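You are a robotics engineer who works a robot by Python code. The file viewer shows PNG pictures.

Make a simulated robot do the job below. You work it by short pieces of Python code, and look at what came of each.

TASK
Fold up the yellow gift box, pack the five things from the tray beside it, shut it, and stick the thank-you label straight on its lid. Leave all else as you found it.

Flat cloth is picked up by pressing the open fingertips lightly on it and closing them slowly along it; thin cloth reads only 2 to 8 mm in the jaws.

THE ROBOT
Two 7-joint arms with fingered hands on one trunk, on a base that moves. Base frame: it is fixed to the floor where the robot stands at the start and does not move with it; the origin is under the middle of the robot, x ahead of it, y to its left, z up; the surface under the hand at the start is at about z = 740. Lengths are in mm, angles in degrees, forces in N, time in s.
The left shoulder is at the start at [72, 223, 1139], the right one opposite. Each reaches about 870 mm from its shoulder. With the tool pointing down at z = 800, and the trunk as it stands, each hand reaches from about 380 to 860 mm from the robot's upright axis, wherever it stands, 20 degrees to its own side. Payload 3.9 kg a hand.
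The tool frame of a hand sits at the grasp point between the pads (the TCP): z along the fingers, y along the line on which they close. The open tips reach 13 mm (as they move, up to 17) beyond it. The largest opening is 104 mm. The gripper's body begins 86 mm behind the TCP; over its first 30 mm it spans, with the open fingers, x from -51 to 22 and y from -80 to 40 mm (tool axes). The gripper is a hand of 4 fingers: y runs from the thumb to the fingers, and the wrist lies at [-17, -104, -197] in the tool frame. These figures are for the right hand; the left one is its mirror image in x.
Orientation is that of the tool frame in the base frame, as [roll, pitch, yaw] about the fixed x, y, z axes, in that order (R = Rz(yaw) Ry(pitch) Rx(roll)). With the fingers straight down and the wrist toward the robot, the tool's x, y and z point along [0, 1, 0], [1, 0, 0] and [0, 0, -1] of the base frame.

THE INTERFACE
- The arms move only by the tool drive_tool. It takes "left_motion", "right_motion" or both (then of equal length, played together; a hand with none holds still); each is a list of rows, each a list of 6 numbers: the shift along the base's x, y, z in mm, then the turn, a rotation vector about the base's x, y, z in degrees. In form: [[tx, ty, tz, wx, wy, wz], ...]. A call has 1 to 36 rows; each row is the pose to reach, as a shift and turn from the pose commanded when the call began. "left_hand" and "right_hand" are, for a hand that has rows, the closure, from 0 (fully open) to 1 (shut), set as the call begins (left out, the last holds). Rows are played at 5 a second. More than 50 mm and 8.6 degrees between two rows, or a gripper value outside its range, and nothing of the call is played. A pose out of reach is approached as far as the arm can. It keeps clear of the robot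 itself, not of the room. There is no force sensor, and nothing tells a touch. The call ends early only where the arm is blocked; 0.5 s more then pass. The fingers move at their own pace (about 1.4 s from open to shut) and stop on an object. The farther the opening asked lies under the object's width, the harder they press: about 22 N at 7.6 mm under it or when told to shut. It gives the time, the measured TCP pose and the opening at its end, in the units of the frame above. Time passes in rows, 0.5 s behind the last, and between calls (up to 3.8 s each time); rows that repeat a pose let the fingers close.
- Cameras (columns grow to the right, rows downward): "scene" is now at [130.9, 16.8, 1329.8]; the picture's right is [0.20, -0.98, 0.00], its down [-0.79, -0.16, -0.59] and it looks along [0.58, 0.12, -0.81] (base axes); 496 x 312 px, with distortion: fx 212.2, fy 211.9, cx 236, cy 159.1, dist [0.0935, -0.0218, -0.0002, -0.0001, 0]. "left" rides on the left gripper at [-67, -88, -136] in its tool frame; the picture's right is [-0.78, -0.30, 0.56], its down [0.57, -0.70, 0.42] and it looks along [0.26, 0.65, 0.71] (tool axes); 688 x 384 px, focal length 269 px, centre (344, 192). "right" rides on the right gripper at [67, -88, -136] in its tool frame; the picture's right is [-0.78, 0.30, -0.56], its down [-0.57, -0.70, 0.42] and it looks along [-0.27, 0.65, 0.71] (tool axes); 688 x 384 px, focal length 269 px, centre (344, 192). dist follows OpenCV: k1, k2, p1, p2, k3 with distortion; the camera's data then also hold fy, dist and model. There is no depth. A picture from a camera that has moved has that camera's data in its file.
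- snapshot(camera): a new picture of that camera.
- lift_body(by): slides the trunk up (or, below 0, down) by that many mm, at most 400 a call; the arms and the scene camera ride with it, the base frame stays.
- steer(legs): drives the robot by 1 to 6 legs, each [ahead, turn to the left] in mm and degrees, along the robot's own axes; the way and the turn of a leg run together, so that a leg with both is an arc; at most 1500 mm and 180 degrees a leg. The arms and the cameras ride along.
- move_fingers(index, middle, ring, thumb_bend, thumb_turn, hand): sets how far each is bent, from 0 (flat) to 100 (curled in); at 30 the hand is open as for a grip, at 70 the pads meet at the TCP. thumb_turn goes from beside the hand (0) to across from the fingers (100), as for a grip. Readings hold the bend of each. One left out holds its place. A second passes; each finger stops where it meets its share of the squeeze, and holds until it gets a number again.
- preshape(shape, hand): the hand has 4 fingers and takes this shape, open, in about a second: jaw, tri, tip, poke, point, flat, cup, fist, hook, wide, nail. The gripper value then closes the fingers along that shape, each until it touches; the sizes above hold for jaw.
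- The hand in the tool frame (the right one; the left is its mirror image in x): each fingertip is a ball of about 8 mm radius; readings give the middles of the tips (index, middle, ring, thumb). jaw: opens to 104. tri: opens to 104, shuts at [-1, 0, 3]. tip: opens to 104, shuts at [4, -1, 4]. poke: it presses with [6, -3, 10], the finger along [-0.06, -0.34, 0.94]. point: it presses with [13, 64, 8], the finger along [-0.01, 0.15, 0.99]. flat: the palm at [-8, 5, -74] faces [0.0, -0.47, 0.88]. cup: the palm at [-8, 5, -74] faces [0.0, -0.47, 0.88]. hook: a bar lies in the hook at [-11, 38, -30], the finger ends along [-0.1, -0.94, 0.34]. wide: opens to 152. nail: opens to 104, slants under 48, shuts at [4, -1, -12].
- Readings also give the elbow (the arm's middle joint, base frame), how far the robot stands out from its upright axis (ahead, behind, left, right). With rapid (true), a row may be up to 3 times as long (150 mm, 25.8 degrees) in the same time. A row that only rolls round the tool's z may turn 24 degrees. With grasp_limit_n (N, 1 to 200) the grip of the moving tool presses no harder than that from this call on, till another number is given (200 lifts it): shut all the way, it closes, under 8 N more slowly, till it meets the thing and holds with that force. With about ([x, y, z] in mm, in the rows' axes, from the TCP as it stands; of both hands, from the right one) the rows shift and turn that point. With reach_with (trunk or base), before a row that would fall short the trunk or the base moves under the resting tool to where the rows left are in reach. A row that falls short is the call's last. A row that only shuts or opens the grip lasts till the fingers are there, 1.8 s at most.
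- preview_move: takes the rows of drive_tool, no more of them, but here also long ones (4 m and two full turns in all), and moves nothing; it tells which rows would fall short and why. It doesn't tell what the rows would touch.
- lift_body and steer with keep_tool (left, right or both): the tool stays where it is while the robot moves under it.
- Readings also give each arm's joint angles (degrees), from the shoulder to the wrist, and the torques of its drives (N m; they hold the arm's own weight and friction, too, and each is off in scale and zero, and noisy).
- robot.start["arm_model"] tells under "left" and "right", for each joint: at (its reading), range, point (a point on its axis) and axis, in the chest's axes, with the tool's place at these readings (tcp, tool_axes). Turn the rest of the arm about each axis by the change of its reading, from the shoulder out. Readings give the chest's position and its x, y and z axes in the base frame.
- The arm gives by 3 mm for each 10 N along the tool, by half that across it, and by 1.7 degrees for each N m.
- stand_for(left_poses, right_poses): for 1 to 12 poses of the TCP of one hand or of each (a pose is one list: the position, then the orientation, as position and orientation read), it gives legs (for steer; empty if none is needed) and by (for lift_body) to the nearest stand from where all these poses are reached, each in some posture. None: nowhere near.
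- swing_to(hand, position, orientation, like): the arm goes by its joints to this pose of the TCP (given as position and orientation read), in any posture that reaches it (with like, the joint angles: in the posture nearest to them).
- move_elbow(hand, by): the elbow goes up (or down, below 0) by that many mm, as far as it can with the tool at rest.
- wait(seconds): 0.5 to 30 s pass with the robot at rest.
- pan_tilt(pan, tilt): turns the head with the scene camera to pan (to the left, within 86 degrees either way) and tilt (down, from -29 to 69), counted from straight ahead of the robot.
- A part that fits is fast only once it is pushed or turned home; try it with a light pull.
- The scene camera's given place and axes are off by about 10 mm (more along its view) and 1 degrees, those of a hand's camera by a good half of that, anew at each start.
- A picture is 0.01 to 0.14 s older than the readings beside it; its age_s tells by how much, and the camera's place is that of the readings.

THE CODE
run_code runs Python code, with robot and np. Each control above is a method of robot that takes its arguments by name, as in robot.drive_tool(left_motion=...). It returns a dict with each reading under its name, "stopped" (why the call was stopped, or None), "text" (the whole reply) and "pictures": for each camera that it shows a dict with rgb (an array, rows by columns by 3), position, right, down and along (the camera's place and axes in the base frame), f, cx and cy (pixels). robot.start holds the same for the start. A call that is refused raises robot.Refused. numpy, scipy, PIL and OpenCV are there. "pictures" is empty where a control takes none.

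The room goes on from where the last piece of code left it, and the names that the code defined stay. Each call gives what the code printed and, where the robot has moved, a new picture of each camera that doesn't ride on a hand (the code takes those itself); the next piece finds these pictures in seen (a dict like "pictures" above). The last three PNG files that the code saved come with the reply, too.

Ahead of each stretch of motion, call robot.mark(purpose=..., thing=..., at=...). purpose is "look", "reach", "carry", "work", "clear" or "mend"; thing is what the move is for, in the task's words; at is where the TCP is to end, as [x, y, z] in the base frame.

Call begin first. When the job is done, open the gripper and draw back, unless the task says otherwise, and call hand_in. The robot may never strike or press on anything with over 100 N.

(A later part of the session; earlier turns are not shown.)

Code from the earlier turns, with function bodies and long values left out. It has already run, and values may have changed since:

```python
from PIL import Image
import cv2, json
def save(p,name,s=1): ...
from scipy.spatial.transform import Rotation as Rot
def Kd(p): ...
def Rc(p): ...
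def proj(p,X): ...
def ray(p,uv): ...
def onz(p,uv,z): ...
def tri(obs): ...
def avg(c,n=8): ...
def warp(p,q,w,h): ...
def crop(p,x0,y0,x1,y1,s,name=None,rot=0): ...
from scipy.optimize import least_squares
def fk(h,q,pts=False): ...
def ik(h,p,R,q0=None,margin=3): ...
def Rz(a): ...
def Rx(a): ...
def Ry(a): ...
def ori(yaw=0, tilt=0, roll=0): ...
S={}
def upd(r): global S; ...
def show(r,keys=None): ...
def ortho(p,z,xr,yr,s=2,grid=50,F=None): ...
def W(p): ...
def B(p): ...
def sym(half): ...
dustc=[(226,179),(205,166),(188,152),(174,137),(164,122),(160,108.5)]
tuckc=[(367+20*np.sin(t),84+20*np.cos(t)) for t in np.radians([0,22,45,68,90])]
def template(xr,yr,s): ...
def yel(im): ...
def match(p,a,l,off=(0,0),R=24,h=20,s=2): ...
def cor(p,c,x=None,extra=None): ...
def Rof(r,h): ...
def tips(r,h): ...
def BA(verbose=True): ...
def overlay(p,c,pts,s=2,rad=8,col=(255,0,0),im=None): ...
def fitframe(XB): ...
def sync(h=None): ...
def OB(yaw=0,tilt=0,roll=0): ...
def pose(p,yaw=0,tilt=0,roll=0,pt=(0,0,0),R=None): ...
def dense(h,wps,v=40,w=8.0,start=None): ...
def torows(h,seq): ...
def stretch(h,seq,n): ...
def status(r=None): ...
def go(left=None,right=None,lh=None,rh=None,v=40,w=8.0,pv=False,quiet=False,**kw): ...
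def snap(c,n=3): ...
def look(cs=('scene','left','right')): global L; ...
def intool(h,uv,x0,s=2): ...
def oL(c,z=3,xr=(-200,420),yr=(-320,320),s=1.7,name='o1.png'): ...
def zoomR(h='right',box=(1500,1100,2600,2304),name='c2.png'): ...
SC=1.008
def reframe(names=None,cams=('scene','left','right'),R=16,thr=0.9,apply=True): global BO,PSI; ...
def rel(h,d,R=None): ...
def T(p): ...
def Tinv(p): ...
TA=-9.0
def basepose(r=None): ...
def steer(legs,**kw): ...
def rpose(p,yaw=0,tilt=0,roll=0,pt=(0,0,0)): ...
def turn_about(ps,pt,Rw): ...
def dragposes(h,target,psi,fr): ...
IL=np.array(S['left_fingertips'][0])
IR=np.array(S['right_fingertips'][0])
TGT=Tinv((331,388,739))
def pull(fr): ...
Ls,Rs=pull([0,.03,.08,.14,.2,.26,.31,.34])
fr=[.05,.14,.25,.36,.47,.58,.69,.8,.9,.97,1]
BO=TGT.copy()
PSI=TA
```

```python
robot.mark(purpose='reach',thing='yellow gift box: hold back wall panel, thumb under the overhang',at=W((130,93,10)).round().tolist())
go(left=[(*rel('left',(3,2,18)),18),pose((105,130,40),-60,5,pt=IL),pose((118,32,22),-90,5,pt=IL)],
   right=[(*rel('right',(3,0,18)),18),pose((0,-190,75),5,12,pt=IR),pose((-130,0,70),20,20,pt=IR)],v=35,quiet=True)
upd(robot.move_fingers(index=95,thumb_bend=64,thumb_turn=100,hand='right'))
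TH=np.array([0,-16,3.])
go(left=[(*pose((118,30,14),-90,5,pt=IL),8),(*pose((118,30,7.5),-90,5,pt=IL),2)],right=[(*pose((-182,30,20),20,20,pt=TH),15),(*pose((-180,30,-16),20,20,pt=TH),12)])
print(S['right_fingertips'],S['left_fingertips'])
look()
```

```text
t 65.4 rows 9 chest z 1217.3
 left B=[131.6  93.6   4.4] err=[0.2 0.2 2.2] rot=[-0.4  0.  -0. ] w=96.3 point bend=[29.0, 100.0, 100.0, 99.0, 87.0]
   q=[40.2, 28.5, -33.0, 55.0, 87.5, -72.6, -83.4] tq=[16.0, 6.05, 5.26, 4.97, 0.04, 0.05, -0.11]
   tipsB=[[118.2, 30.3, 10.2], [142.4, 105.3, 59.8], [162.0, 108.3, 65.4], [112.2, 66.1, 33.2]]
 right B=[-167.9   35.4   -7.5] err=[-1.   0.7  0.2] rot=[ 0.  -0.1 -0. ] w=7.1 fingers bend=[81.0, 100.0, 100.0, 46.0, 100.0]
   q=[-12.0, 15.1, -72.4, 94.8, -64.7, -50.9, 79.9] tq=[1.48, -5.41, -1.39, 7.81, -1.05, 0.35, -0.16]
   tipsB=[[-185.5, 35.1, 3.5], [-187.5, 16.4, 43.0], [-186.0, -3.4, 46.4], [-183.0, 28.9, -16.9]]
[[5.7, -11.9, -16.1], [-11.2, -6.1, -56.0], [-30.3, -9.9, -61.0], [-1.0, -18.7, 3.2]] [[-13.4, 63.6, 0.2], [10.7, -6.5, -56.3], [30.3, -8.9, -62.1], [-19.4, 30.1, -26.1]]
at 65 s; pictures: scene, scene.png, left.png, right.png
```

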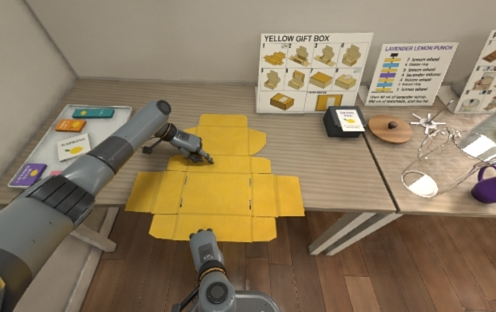

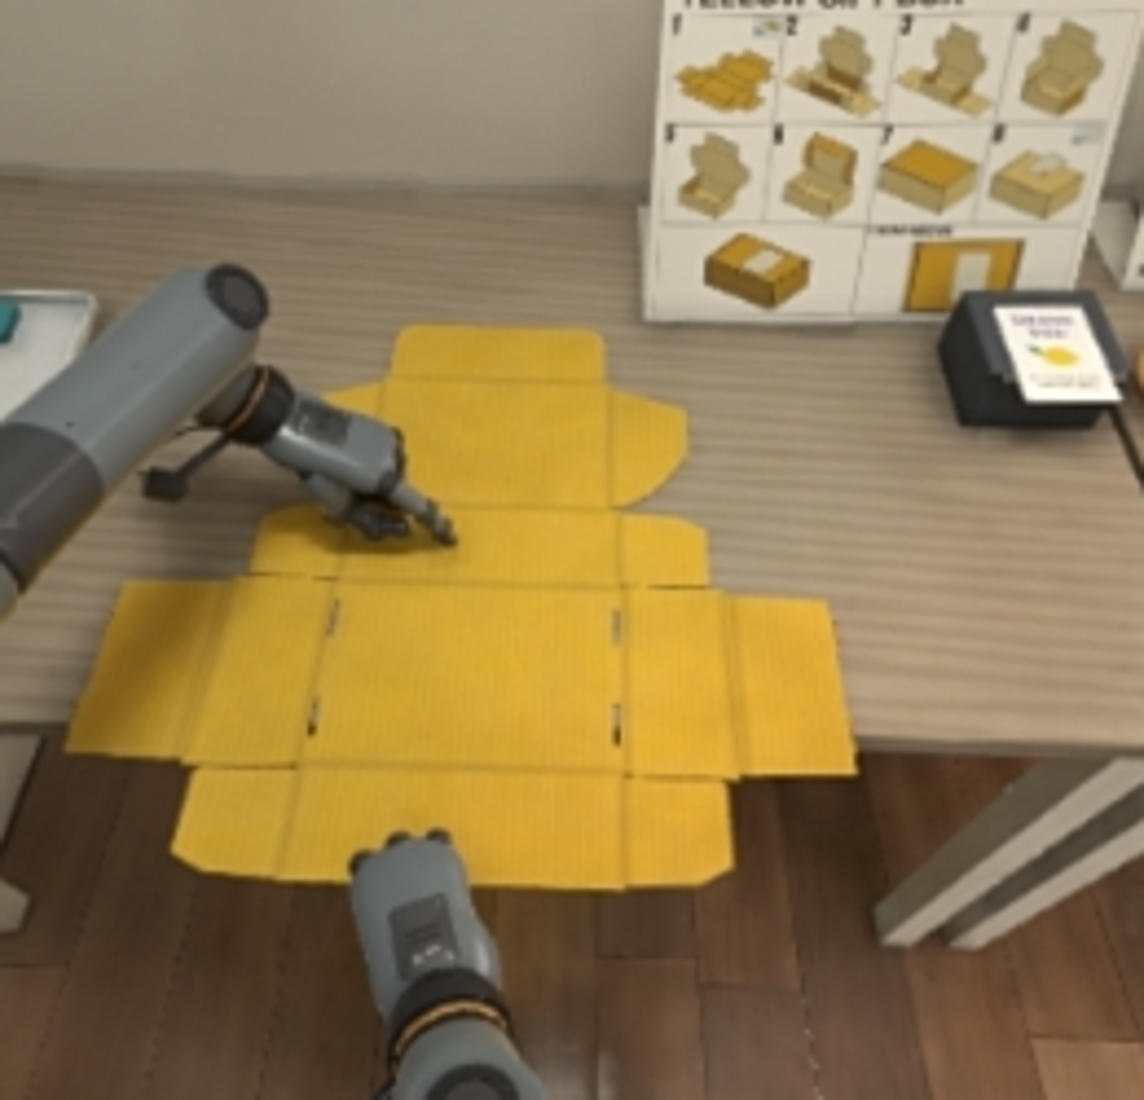

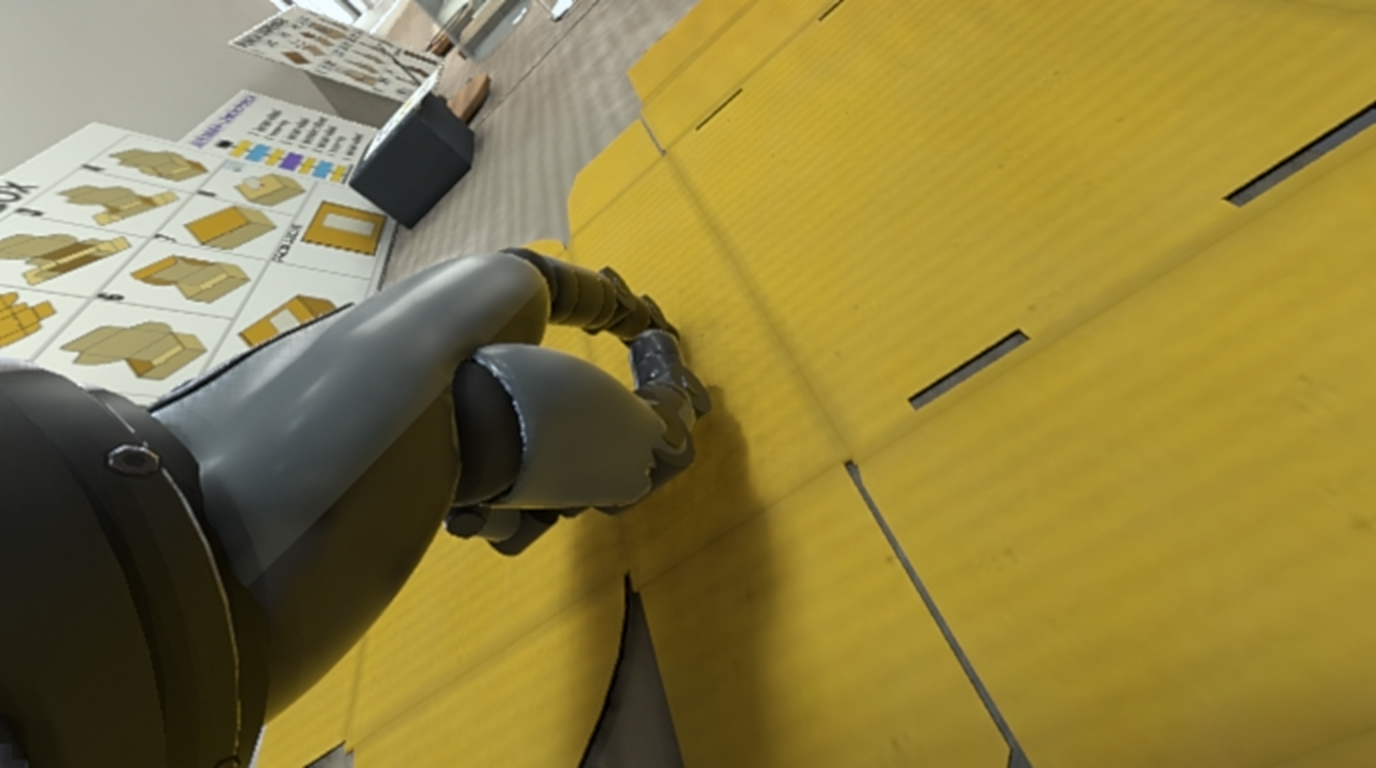

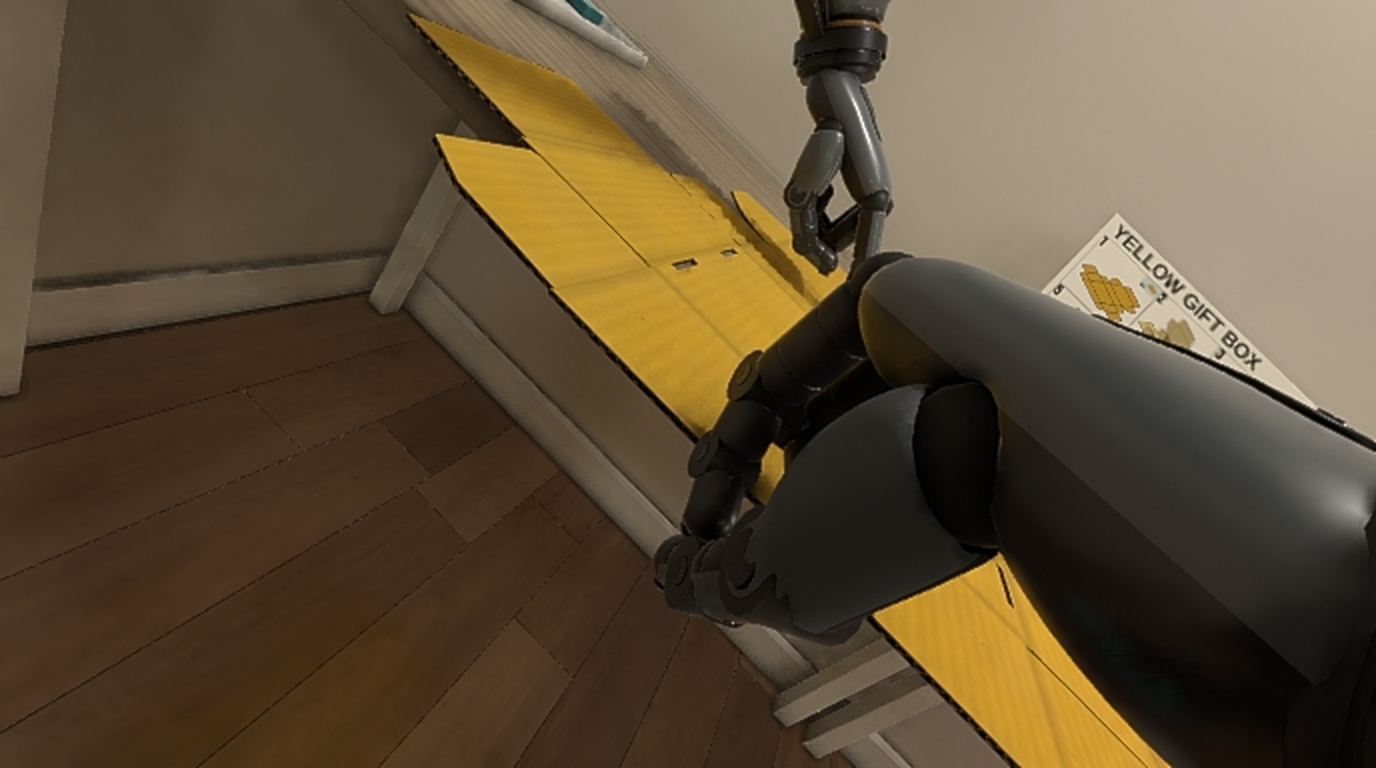

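```python
robot.mark(purpose='mend',thing='right hand: free the index from the thumb',at=S['right_position'])
upd(robot.move_fingers(thumb_bend=42,hand='right')); print(S['right_fingertips'],S['right_bend'])
upd(robot.move_fingers(index=98,hand='right')); print(S['right_fingertips'],S['right_bend'])
upd(robot.move_fingers(thumb_bend=66,hand='right')); print(S['right_fingertips'],S['right_bend'])
look(('right',)); status()
```

```text
[[5.8, -16.8, -32.1], [-11.2, -6.1, -56.0], [-30.3, -9.9, -61.0], [0.0, -45.4, 2.9]] [88.0, 100.0, 100.0, 39.0, 99.0]
[[6.7, -13.2, -44.6], [-11.2, -6.1, -56.0], [-30.3, -9.9, -61.0], [0.0, -45.4, 2.9]] [94.0, 100.0, 100.0, 39.0, 99.0]
[[8.1, -7.6, -54.4], [-11.2, -6.1, -56.0], [-30.3, -9.9, -61.0], [0.3, -12.8, 2.1]] [98.0, 100.0, 100.0, 40.0, 100.0]
 left B=[131.7  93.5   4.7] err=[0.3 0.1 2.5] rot=[-0.4  0.  -0. ] w=96.1 point bend=[30.0, 100.0, 100.0, 99.0, 87.0]
   q=[40.2, 28.5, -32.9, 55.0, 87.5, -72.7, -83.3] tq=[15.61, 7.46, 4.98, 4.46, -0.06, -0.11, -0.16]
   tipsB=[[118.4, 31.6, 9.9], [142.4, 105.3, 60.1], [162.0, 108.2, 65.7], [112.2, 66.0, 33.5]]
 right B=[-168.1   35.3   -7.4] err=[-1.3  0.5  0.3] rot=[ 0.  -0.1 -0. ] w=41.2 fingers bend=[98.0, 100.0, 100.0, 40.0, 100.0]
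   q=[-12.0, 15.1, -72.4, 94.8, -64.6, -50.9, 79.8] tq=[1.18, -5.45, -1.29, 7.33, -1.12, 0.32, -0.12]
   tipsB=[[-195.2, 34.1, 41.1], [-187.8, 16.2, 43.1], [-186.2, -3.5, 46.5], [-178.9, 31.7, -13.8]]
at 69 s; pictures: scene, right.png
```

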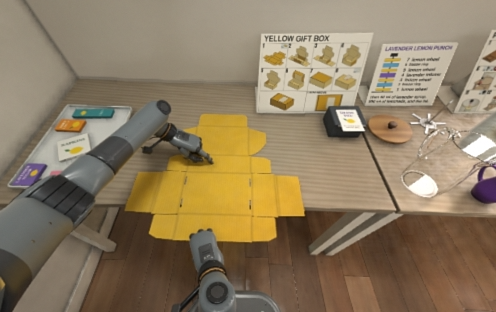

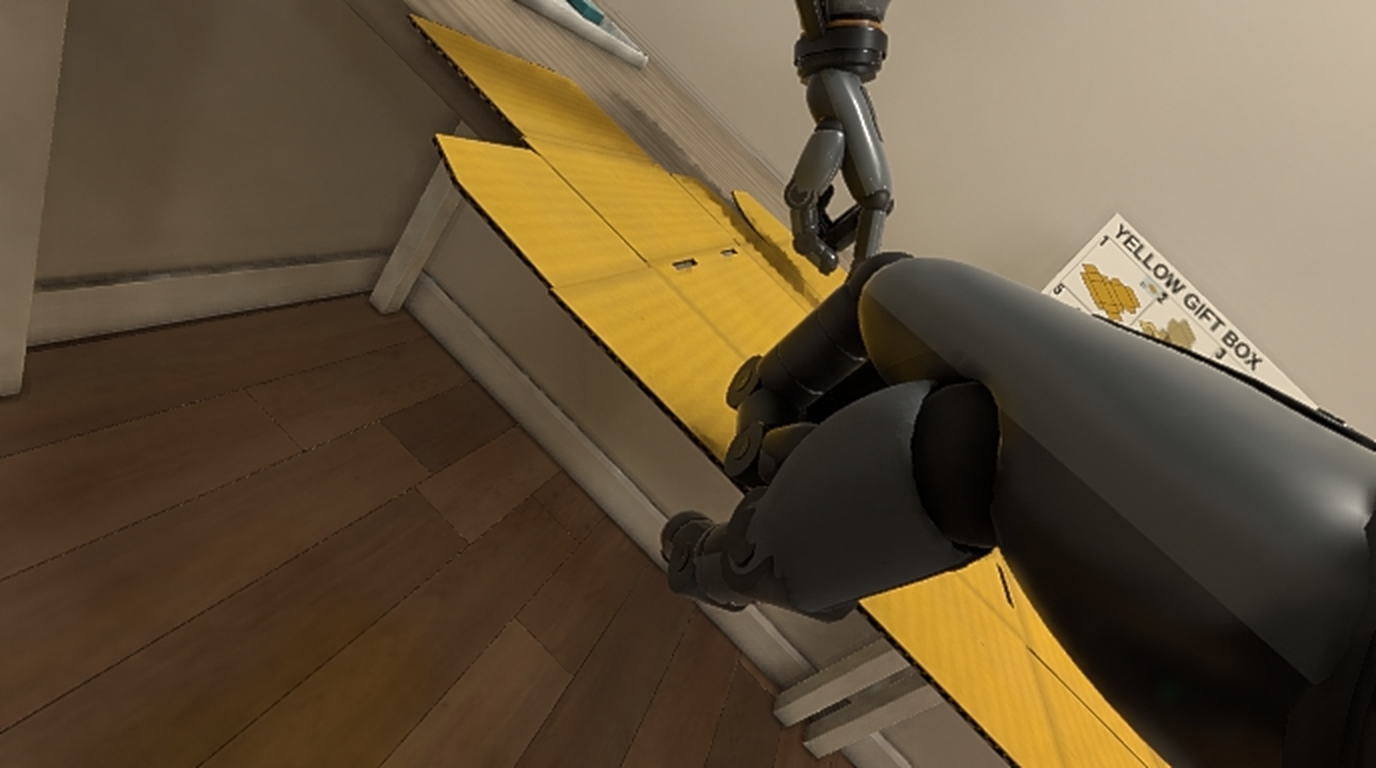

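```python
TH=np.array(S['right_fingertips'][3])
def arc_front(phi,r,c=80,off=9.5):
    f=np.radians(phi); return (c-r*np.cos(f)-off*np.sin(f), 1.5+r*np.sin(f)-off*np.cos(f))
robot.mark(purpose='work',thing='yellow gift box: crease the back fold',at=W((0,30,205)).round().tolist())
wp=[(*pose((-165,30,-22),20,20,pt=TH),15),(*pose((-146,30,-20),20,20,pt=TH),12)]
for ph in (0,4,9,15,21,27,33,40):
    a,z=arc_front(ph,223); wp.append(pose((a,30,z),20,20,pt=TH))
go(right=wp,left=[rel('left',(0,0,-1.5))]+[rel('left',(0,0,-1.5))]*9,v=30)
print(S['right_fingertips'])
look()
```

```text
t 72.0 rows 11 chest z 1217.6
 left B=[130.7  95.8   5.7] err=[-0.7  2.4  5. ] rot=[-1.  -0.   0.4] w=0.0 point bend=[29.0, 100.0, 100.0, 99.0, 87.0]
   q=[40.3, 28.4, -32.5, 54.3, 88.0, -72.8, -83.8] tq=[13.39, 5.64, 3.26, 3.67, -0.58, -0.45, -0.21]
   tipsB=[[118.2, 32.2, 13.3], [141.3, 108.2, 61.0], [160.9, 111.3, 66.5], [111.4, 68.4, 34.8]]
 right B=[-85.8  33.7 144.4] err=[0.4 0.2 0.5] rot=[ 0.  -0.1 -0. ] w=45.4 fingers bend=[98.0, 100.0, 100.0, 40.0, 100.0]
   q=[-3.2, 9.7, -67.4, 115.8, -41.8, -66.7, 51.1] tq=[4.33, -6.81, 0.4, 7.7, -1.68, 0.8, -0.08]
   tipsB=[[-112.9, 32.5, 192.9], [-105.5, 14.7, 194.9], [-103.9, -5.1, 198.3], [-108.9, 20.7, 132.1]]
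[[8.1, -7.6, -54.4], [-11.2, -6.1, -56.0], [-30.3, -9.9, -61.0], [-4.4, -28.8, 2.6]]
at 72 s; pictures: scene, scene.png, left.png, right.png
```

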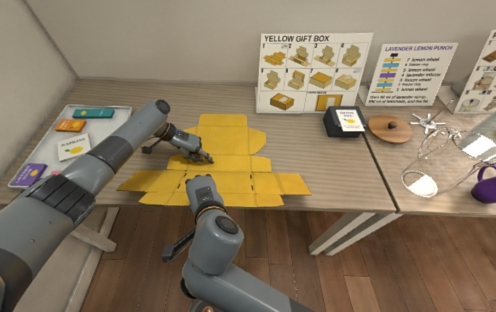

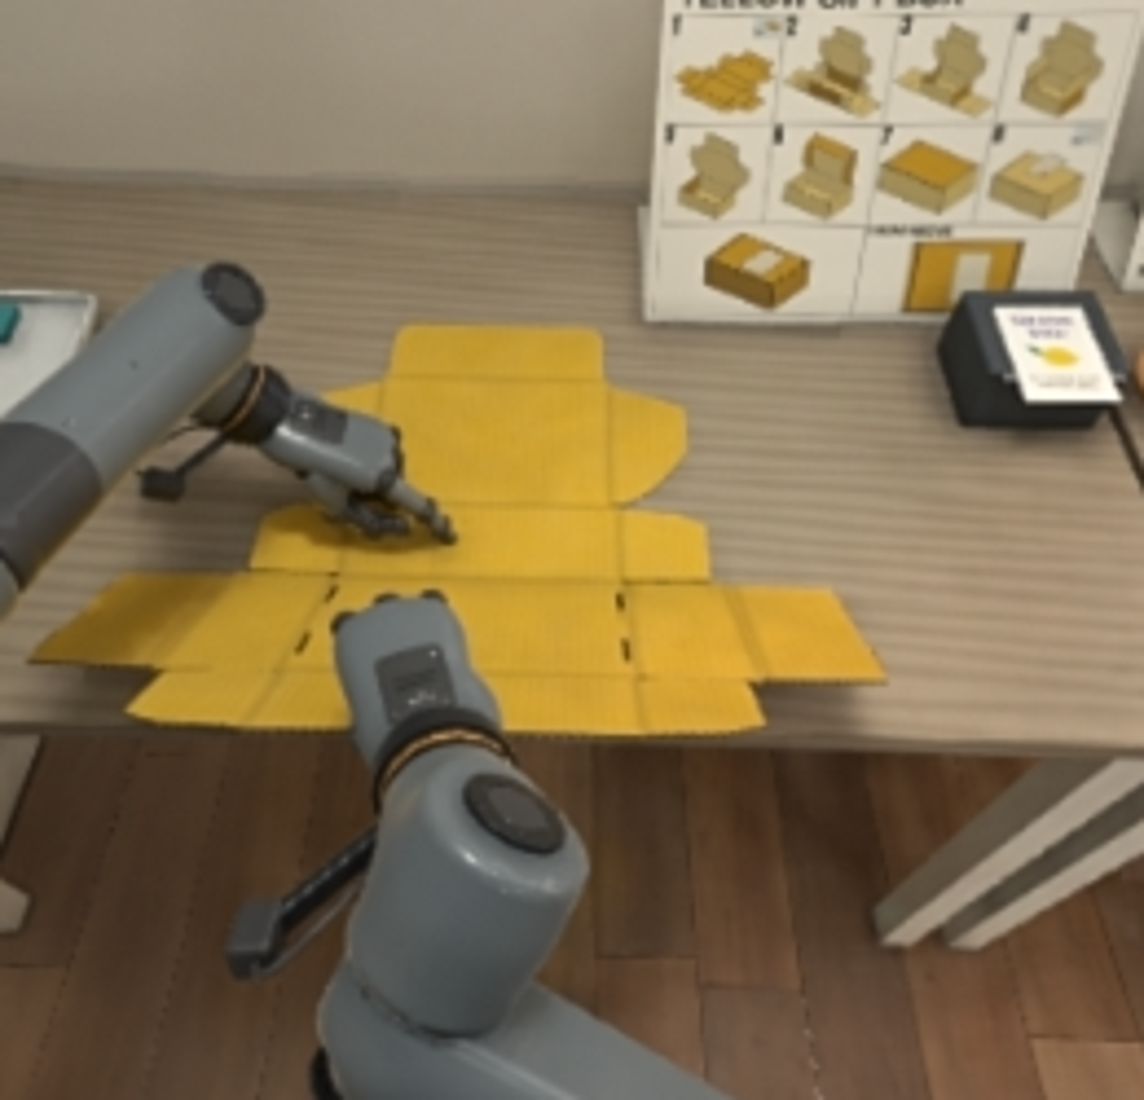

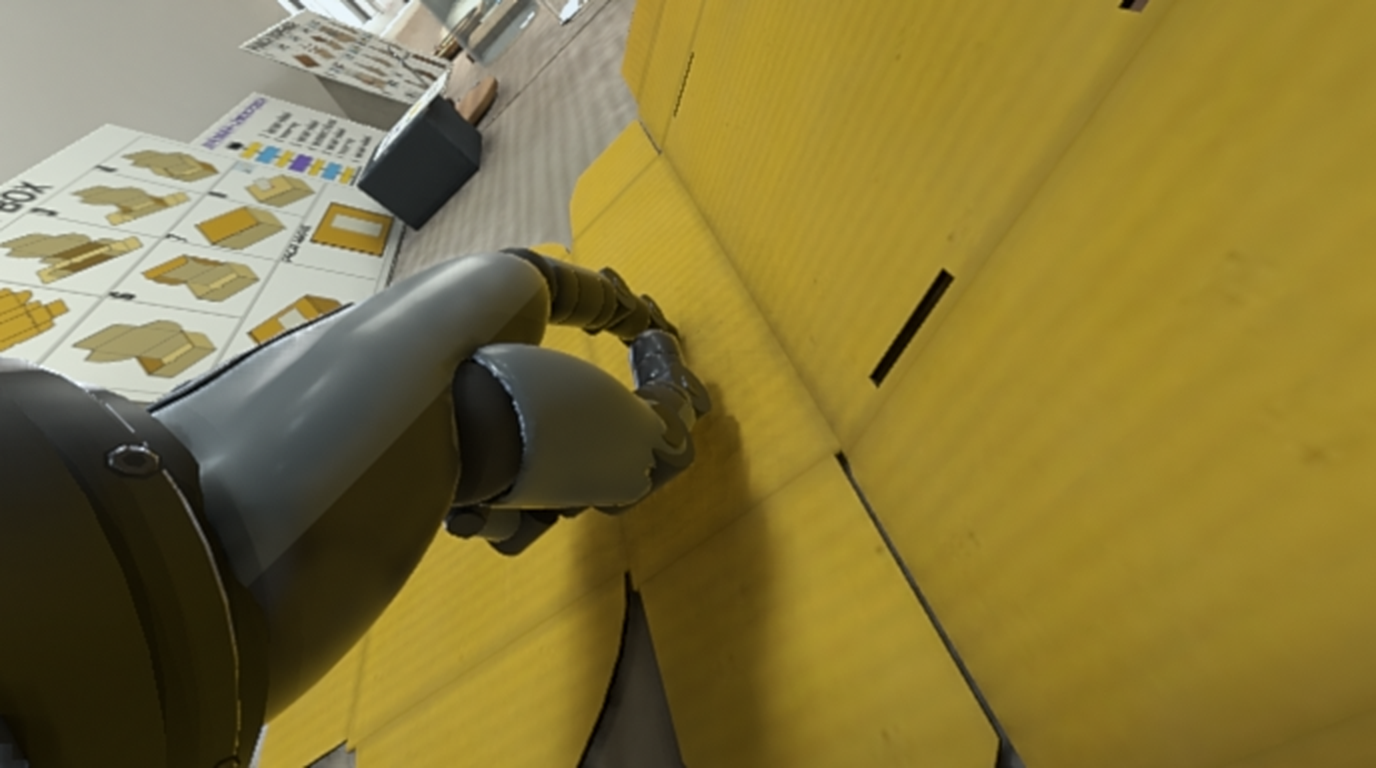

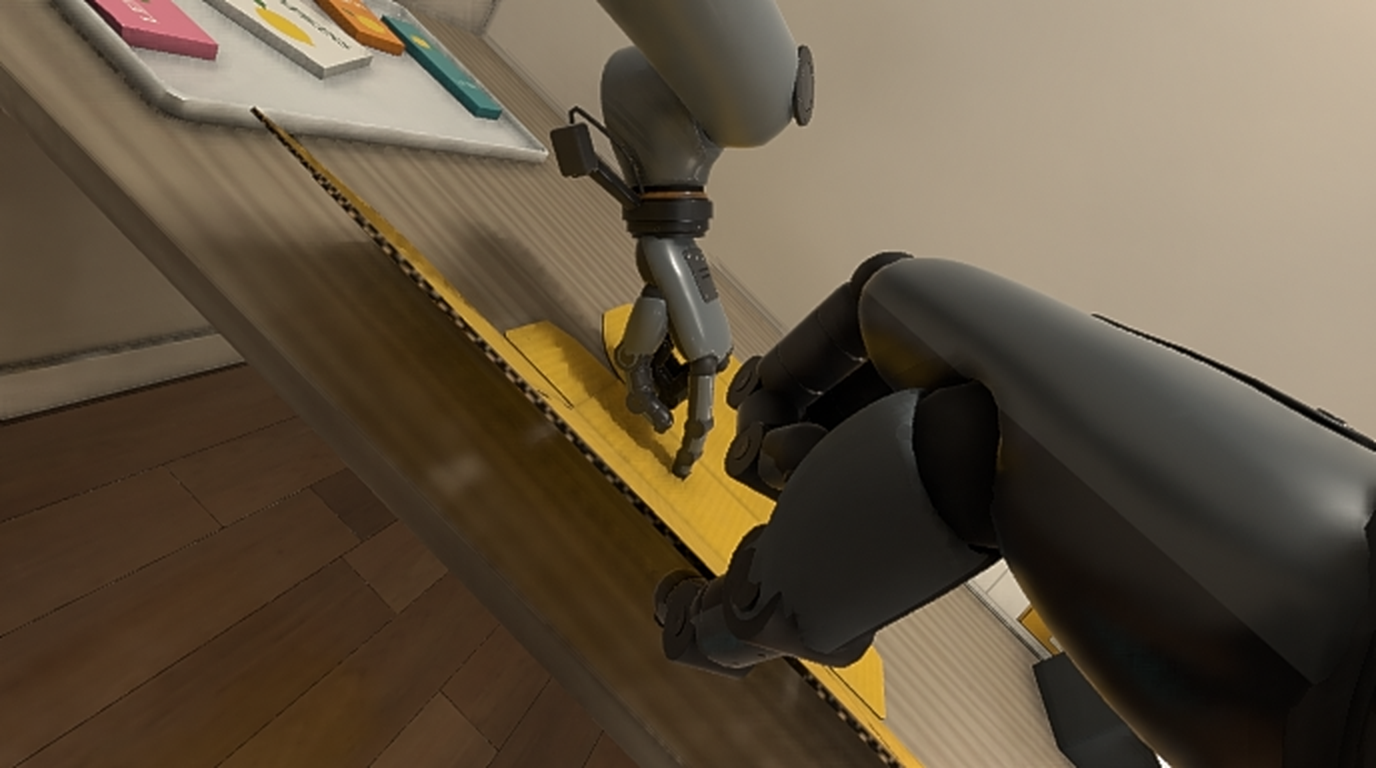

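```python
TH=np.array([-2,-24,2.6])
wp=[]
for ph in (46,52,58,63,67,70):
    a,z=arc_front(ph,221); wp.append(pose((a,27,z+4),20,20-(ph-40)/6,pt=TH))
go(right=wp,left=[rel('left',(0,0,-1))],v=30)
print(S['right_fingertips'])
look()
```

```text
t 74.6 rows 7 chest z 1218.4
 left B=[131.2  93.1   3.6] err=[-0.2 -0.3  3.9] rot=[-0.7 -0.   0.3] w=95.8 point bend=[30.0, 100.0, 100.0, 99.0, 87.0]
   q=[40.4, 28.1, -32.7, 53.8, 87.9, -72.6, -84.1] tq=[13.9, 7.13, 3.92, 3.9, -0.79, -0.22, -0.27]
   tipsB=[[118.4, 30.4, 9.8], [141.9, 105.2, 59.0], [161.4, 108.3, 64.5], [111.9, 65.7, 32.6]]
 right B=[ 14.9  38.3 219.8] err=[-1.1  1.8  1.2] rot=[-0.2 -0.2 -0.2] w=46.1 fingers bend=[98.0, 100.0, 100.0, 44.0, 100.0]
   q=[29.0, 12.5, -60.0, 113.9, -9.9, -82.7, 54.0] tq=[11.85, -4.06, 4.38, 6.09, -1.46, 0.77, -0.14]
   tipsB=[[-8.1, 38.9, 270.3], [-0.6, 21.0, 272.3], [1.1, 1.4, 276.2], [-13.5, 17.7, 211.1]]
[[8.1, -7.6, -54.4], [-11.2, -6.1, -56.0], [-30.3, -9.9, -61.0], [-9.8, -34.8, -0.3]]
at 75 s; pictures: scene, scene.png, left.png, right.png
```

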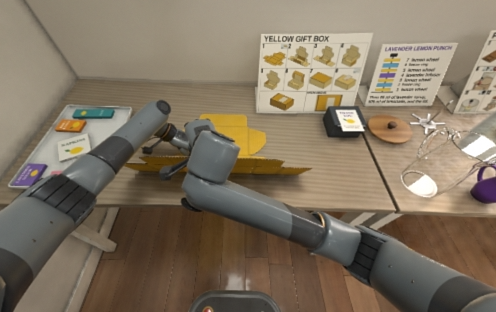

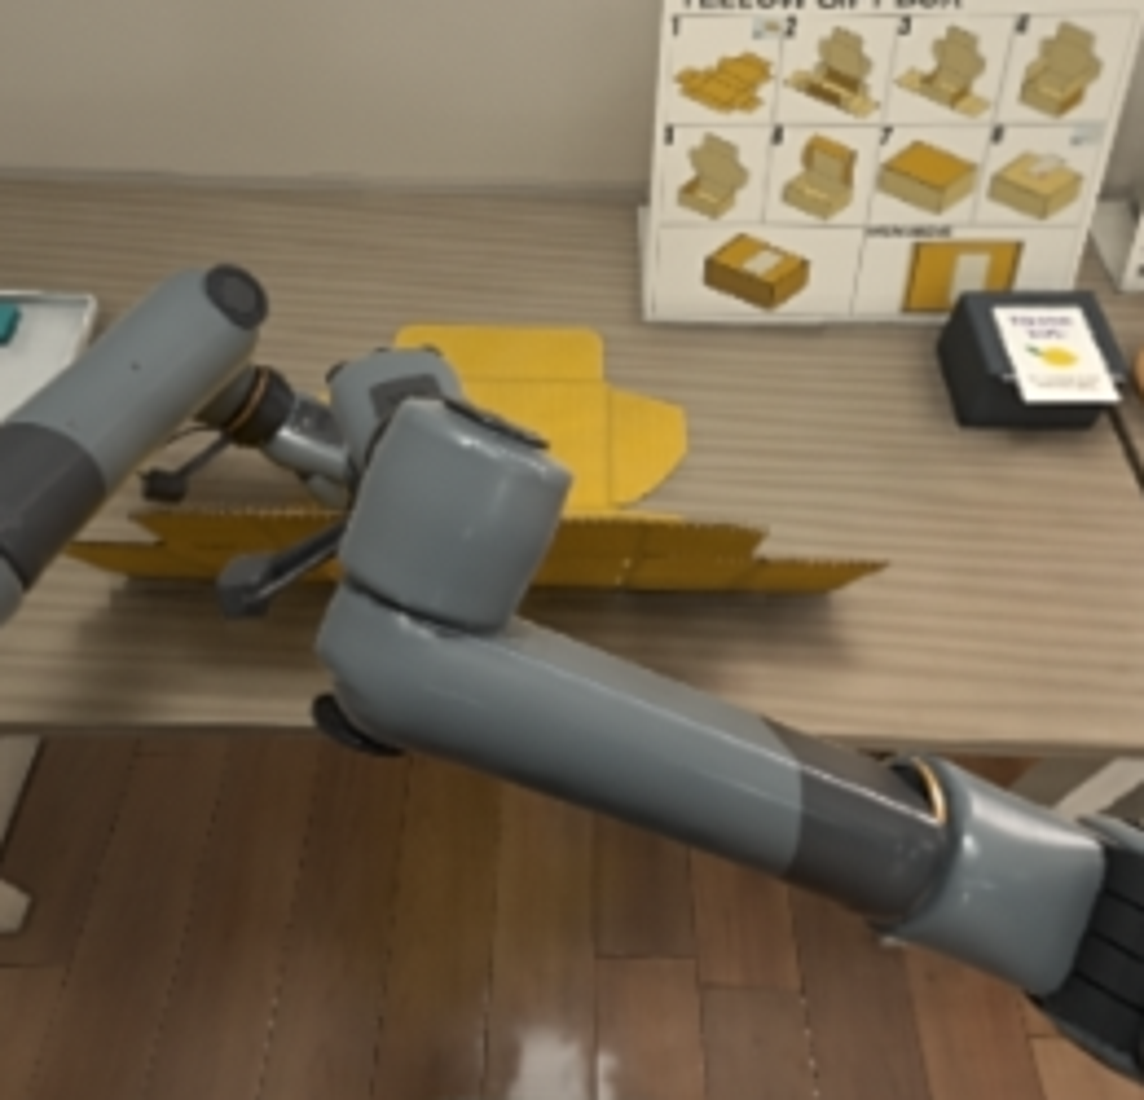

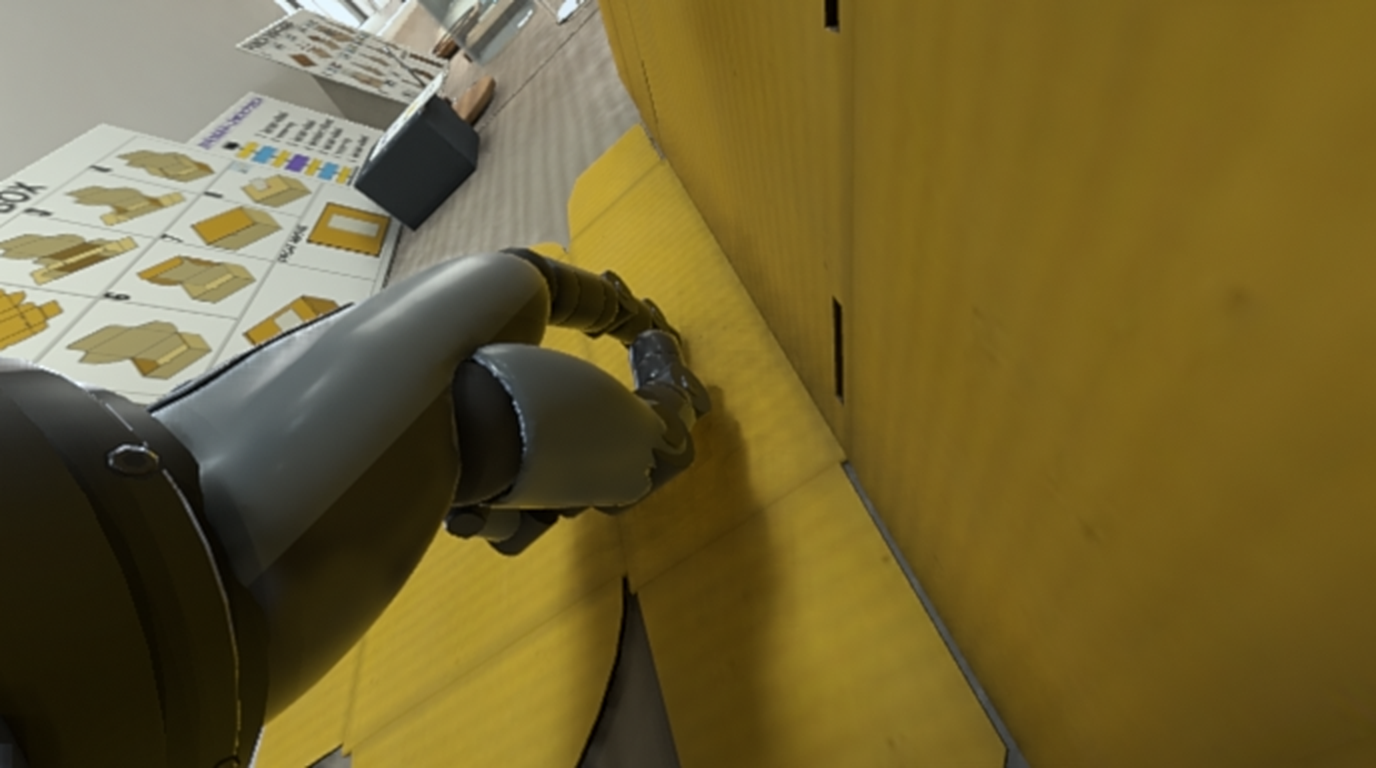

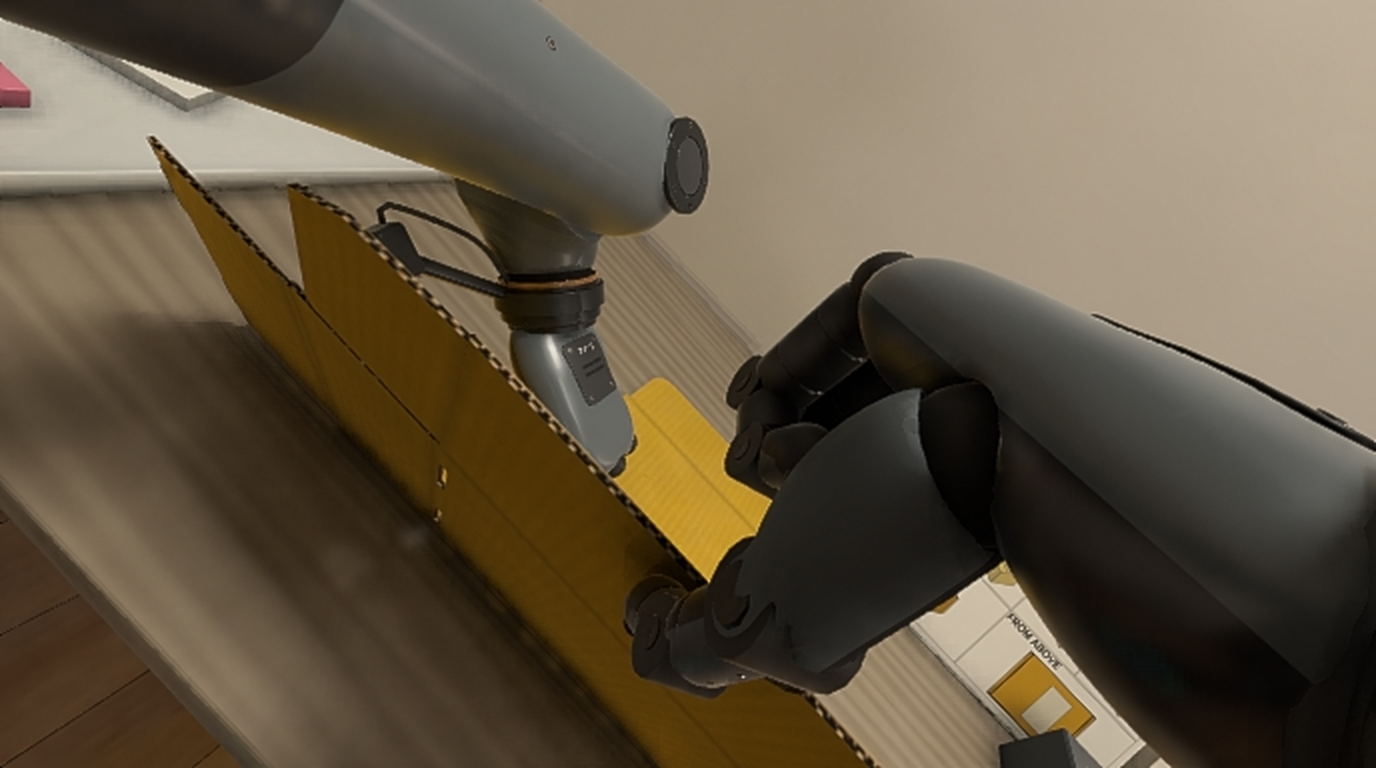

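```python
# hinge model of the box (flat coordinates a,l ; mid-plane z=1.5)
def mk():
    PN={}
    def add(n,par,poly,hp,hd): PN[n]=dict(par=par,poly=np.array([(a*SC,l*SC,0) for a,l in poly],float),hp=np.array([hp[0]*SC,hp[1]*SC,0.]),hd=np.array([*hd,0.]))
    add('floor',None,[(-79,-120),(-79,120),(79,120),(79,-120)],(79,0),(-1,0))
    add('front','floor',[(-79,-118),(-79,118),(-158,118),(-158,10),(-148,0),(-158,-10),(-158,-118)],(-79,0),(-1,0))
    add('back','floor',[(79,-118),(79,118),(158,118),(158,-118)],(79,0),(1,0))
    add('lid','back',[(158,-108.5),(158,108.5),(312,108.5),(312,-108.5)],(158,0),(1,0))
    add('tuck','lid',[(312,104)]+tuckc+[(a,-l) for a,l in tuckc[::-1]]+[(312,-104)],(312,0),(1,0))
    for s,k in((1,'L'),(-1,'R')):
        add('ef'+k,'front',[(a,l*s) for a,l in[(-81,118),(-81,188),(-84,191),(-141,191),(-153,168),(-156,118)]],(0,118*s),(0,s))
        add('eb'+k,'back',[(a,l*s) for a,l in[(81,118),(81,188),(84,191),(141,191),(153,168),(156,118)]],(0,118*s),(0,s))
        add('side'+k,'floor',[(a,l*s) for a,l in[(-79,120),(-79,201),(79,201),(79,120)]],(0,120*s),(0,s))
        add('br'+k,'side'+k,[(a,l*s) for a,l in[(-75.5,201),(-75.5,208),(75.5,208),(75.5,201)]],(0,201*s),(0,s))
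        add('ro'+k,'br'+k,[(a,l*s) for a,l in[(-75.5,208),(-73,286),(-55,286),(-53,289),(-28,289),(-26,286),(26,286),(28,289),(53,289),(55,286),(73,286),(75.5,208)]],(0,208*s),(0,s))
        add('dust'+k,'lid',[(a,l*s) for a,l in dustc[::-1]+[(281,179),(305,108.5)]],(0,108.5*s),(0,s))
    return PN
PN=mk(); ANG={n:0. for n in PN}; ANG.update(da=0.,dl=0.,dpsi=0.)
def frames(A=None):
    A=A or ANG; F={}
    for n,P in PN.items():
        ax=np.cross(P['hd'],[0,0,1.]); R=Rot.from_rotvec(ax*np.radians(A[n])).as_matrix(); t=P['hp']-R@P['hp']
        if P['par'] is None: R0=Rz(A['dpsi']); t0=np.array([A['da'],A['dl'],1.5])
        else: R0,t0=F[P['par']]
        F[n]=(R0@R,R0@t+t0)
    return F
def mpt(n,al,A=None,F=None):
    R,t=(F or frames(A))[n]; return R@np.array([al[0]*SC,al[1]*SC,0])+t
def draw(c,s=2,A=None,box=None,name=None,gamma=0.8,only=None):
    q=cor(L[c],c); im=np.array(Image.fromarray(L[c]['rgb']).resize((int(q['rgb'].shape[1]*s),int(q['rgb'].shape[0]*s)),Image.BICUBIC))
    im=(255*(im/255.)**gamma).astype(np.uint8); F=frames(A)
    for n,P in PN.items():
        if only and n not in only: continue
        X=P['poly']@F[n][0].T+F[n][1]; X=np.vstack([X,X[:1]])
        X=np.concatenate([np.linspace(X[i],X[i+1],8) for i in range(len(X)-1)]); uv=proj(q,W(X))*s
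        for u,v in zip(uv[:-1],uv[1:]):
            if u[0]>-500 and v[0]>-500: cv2.line(im,tuple((u*8).astype(int).tolist()),tuple((v*8).astype(int).tolist()),(0,60,255),1,cv2.LINE_AA,3)
    if box: im=im[int(box[1]*s):int(box[3]*s),int(box[0]*s):int(box[2]*s)]
    save(im,name or c+'.png')
def drawall(cs=('scene','left','right'),A=None,only=None):
    for c in cs:
        if c=='scene': draw(c,5,A,(100,50,340,280),only=only)
        else: draw(c,2,A,only=only)
def sc(x,y): return ('scene',(100+x/5,50+y/5))
def lc(x,y): return ('left',(x/2,y/2))
def rc(x,y): return ('right',(x/2,y/2))
def fitang(obs,free):
    def f(x):
        A=dict(ANG); A.update(zip(free,x)); F=frames(A)
        return np.concatenate([proj(cor(L[c],c),W(mpt(n,al,F=F)))[0]-uv for (c,uv),n,al in obs]+[(x-np.array([ANG[k] for k in free]))*0.005])
    s=least_squares(f,[ANG[k] for k in free]); ANG.update(zip(free,map(float,s.x)))
    print({k:round(ANG[k],1) for k in free},'res px',s.fun[:2*len(obs)].round(1))
ANG.update(floor=66,back=66,front=3)
drawall(('right',)); save(np.array(Image.open('right.png')),'before.png')
robot.mark(purpose='clear',thing='yellow gift box: let the floor spring back',at=W((-110,27,140)).round().tolist())
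wp=[]
for ph,r_ in ((65,221),(58,221),(50,222),(42,224),(36,228)):
    a,z=arc_front(ph,r_); wp.append(pose((a,27,z),20,15,pt=TH))
go(right=wp,v=32); print(S['right_fingertips'])
look(()); ANG.update(floor=45,back=45,front=0); drawall(('scene','right'))
```

```text
t 76.5 rows 5 chest z 1218.4
 left B=[131.3  93.4   3.8] err=[-0.1  0.   4.1] rot=[-0.8 -0.   0.2] w=0.0 point bend=[30.0, 100.0, 100.0, 99.0, 87.0]
   q=[40.5, 28.1, -32.7, 53.8, 87.9, -72.7, -84.1] tq=[13.55, 7.61, 3.86, 4.18, -0.58, -0.17, -0.25]
   tipsB=[[118.3, 30.7, 10.1], [141.9, 105.6, 59.2], [161.5, 108.6, 64.7], [111.9, 66.1, 32.8]]
 right B=[-90.5  38.4 136.9] err=[-0.9  1.9  0.3] rot=[-0.  -0.2 -0.1] w=43.8 fingers bend=[98.0, 100.0, 100.0, 45.0, 99.0]
   q=[16.1, 17.2, -76.0, 117.0, -27.5, -79.8, 65.1] tq=[7.34, -5.37, 2.91, 6.87, -1.39, 0.39, -0.14]
   tipsB=[[-113.6, 38.8, 187.4], [-106.1, 21.0, 189.4], [-104.2, 1.4, 193.2], [-120.5, 29.8, 128.6]]
[[8.1, -7.6, -54.4], [-11.2, -6.1, -56.0], [-30.3, -9.9, -61.0], [2.1, -32.2, -0.2]]
at 77 s; pictures: scene, before.png, scene.png, right.png
```

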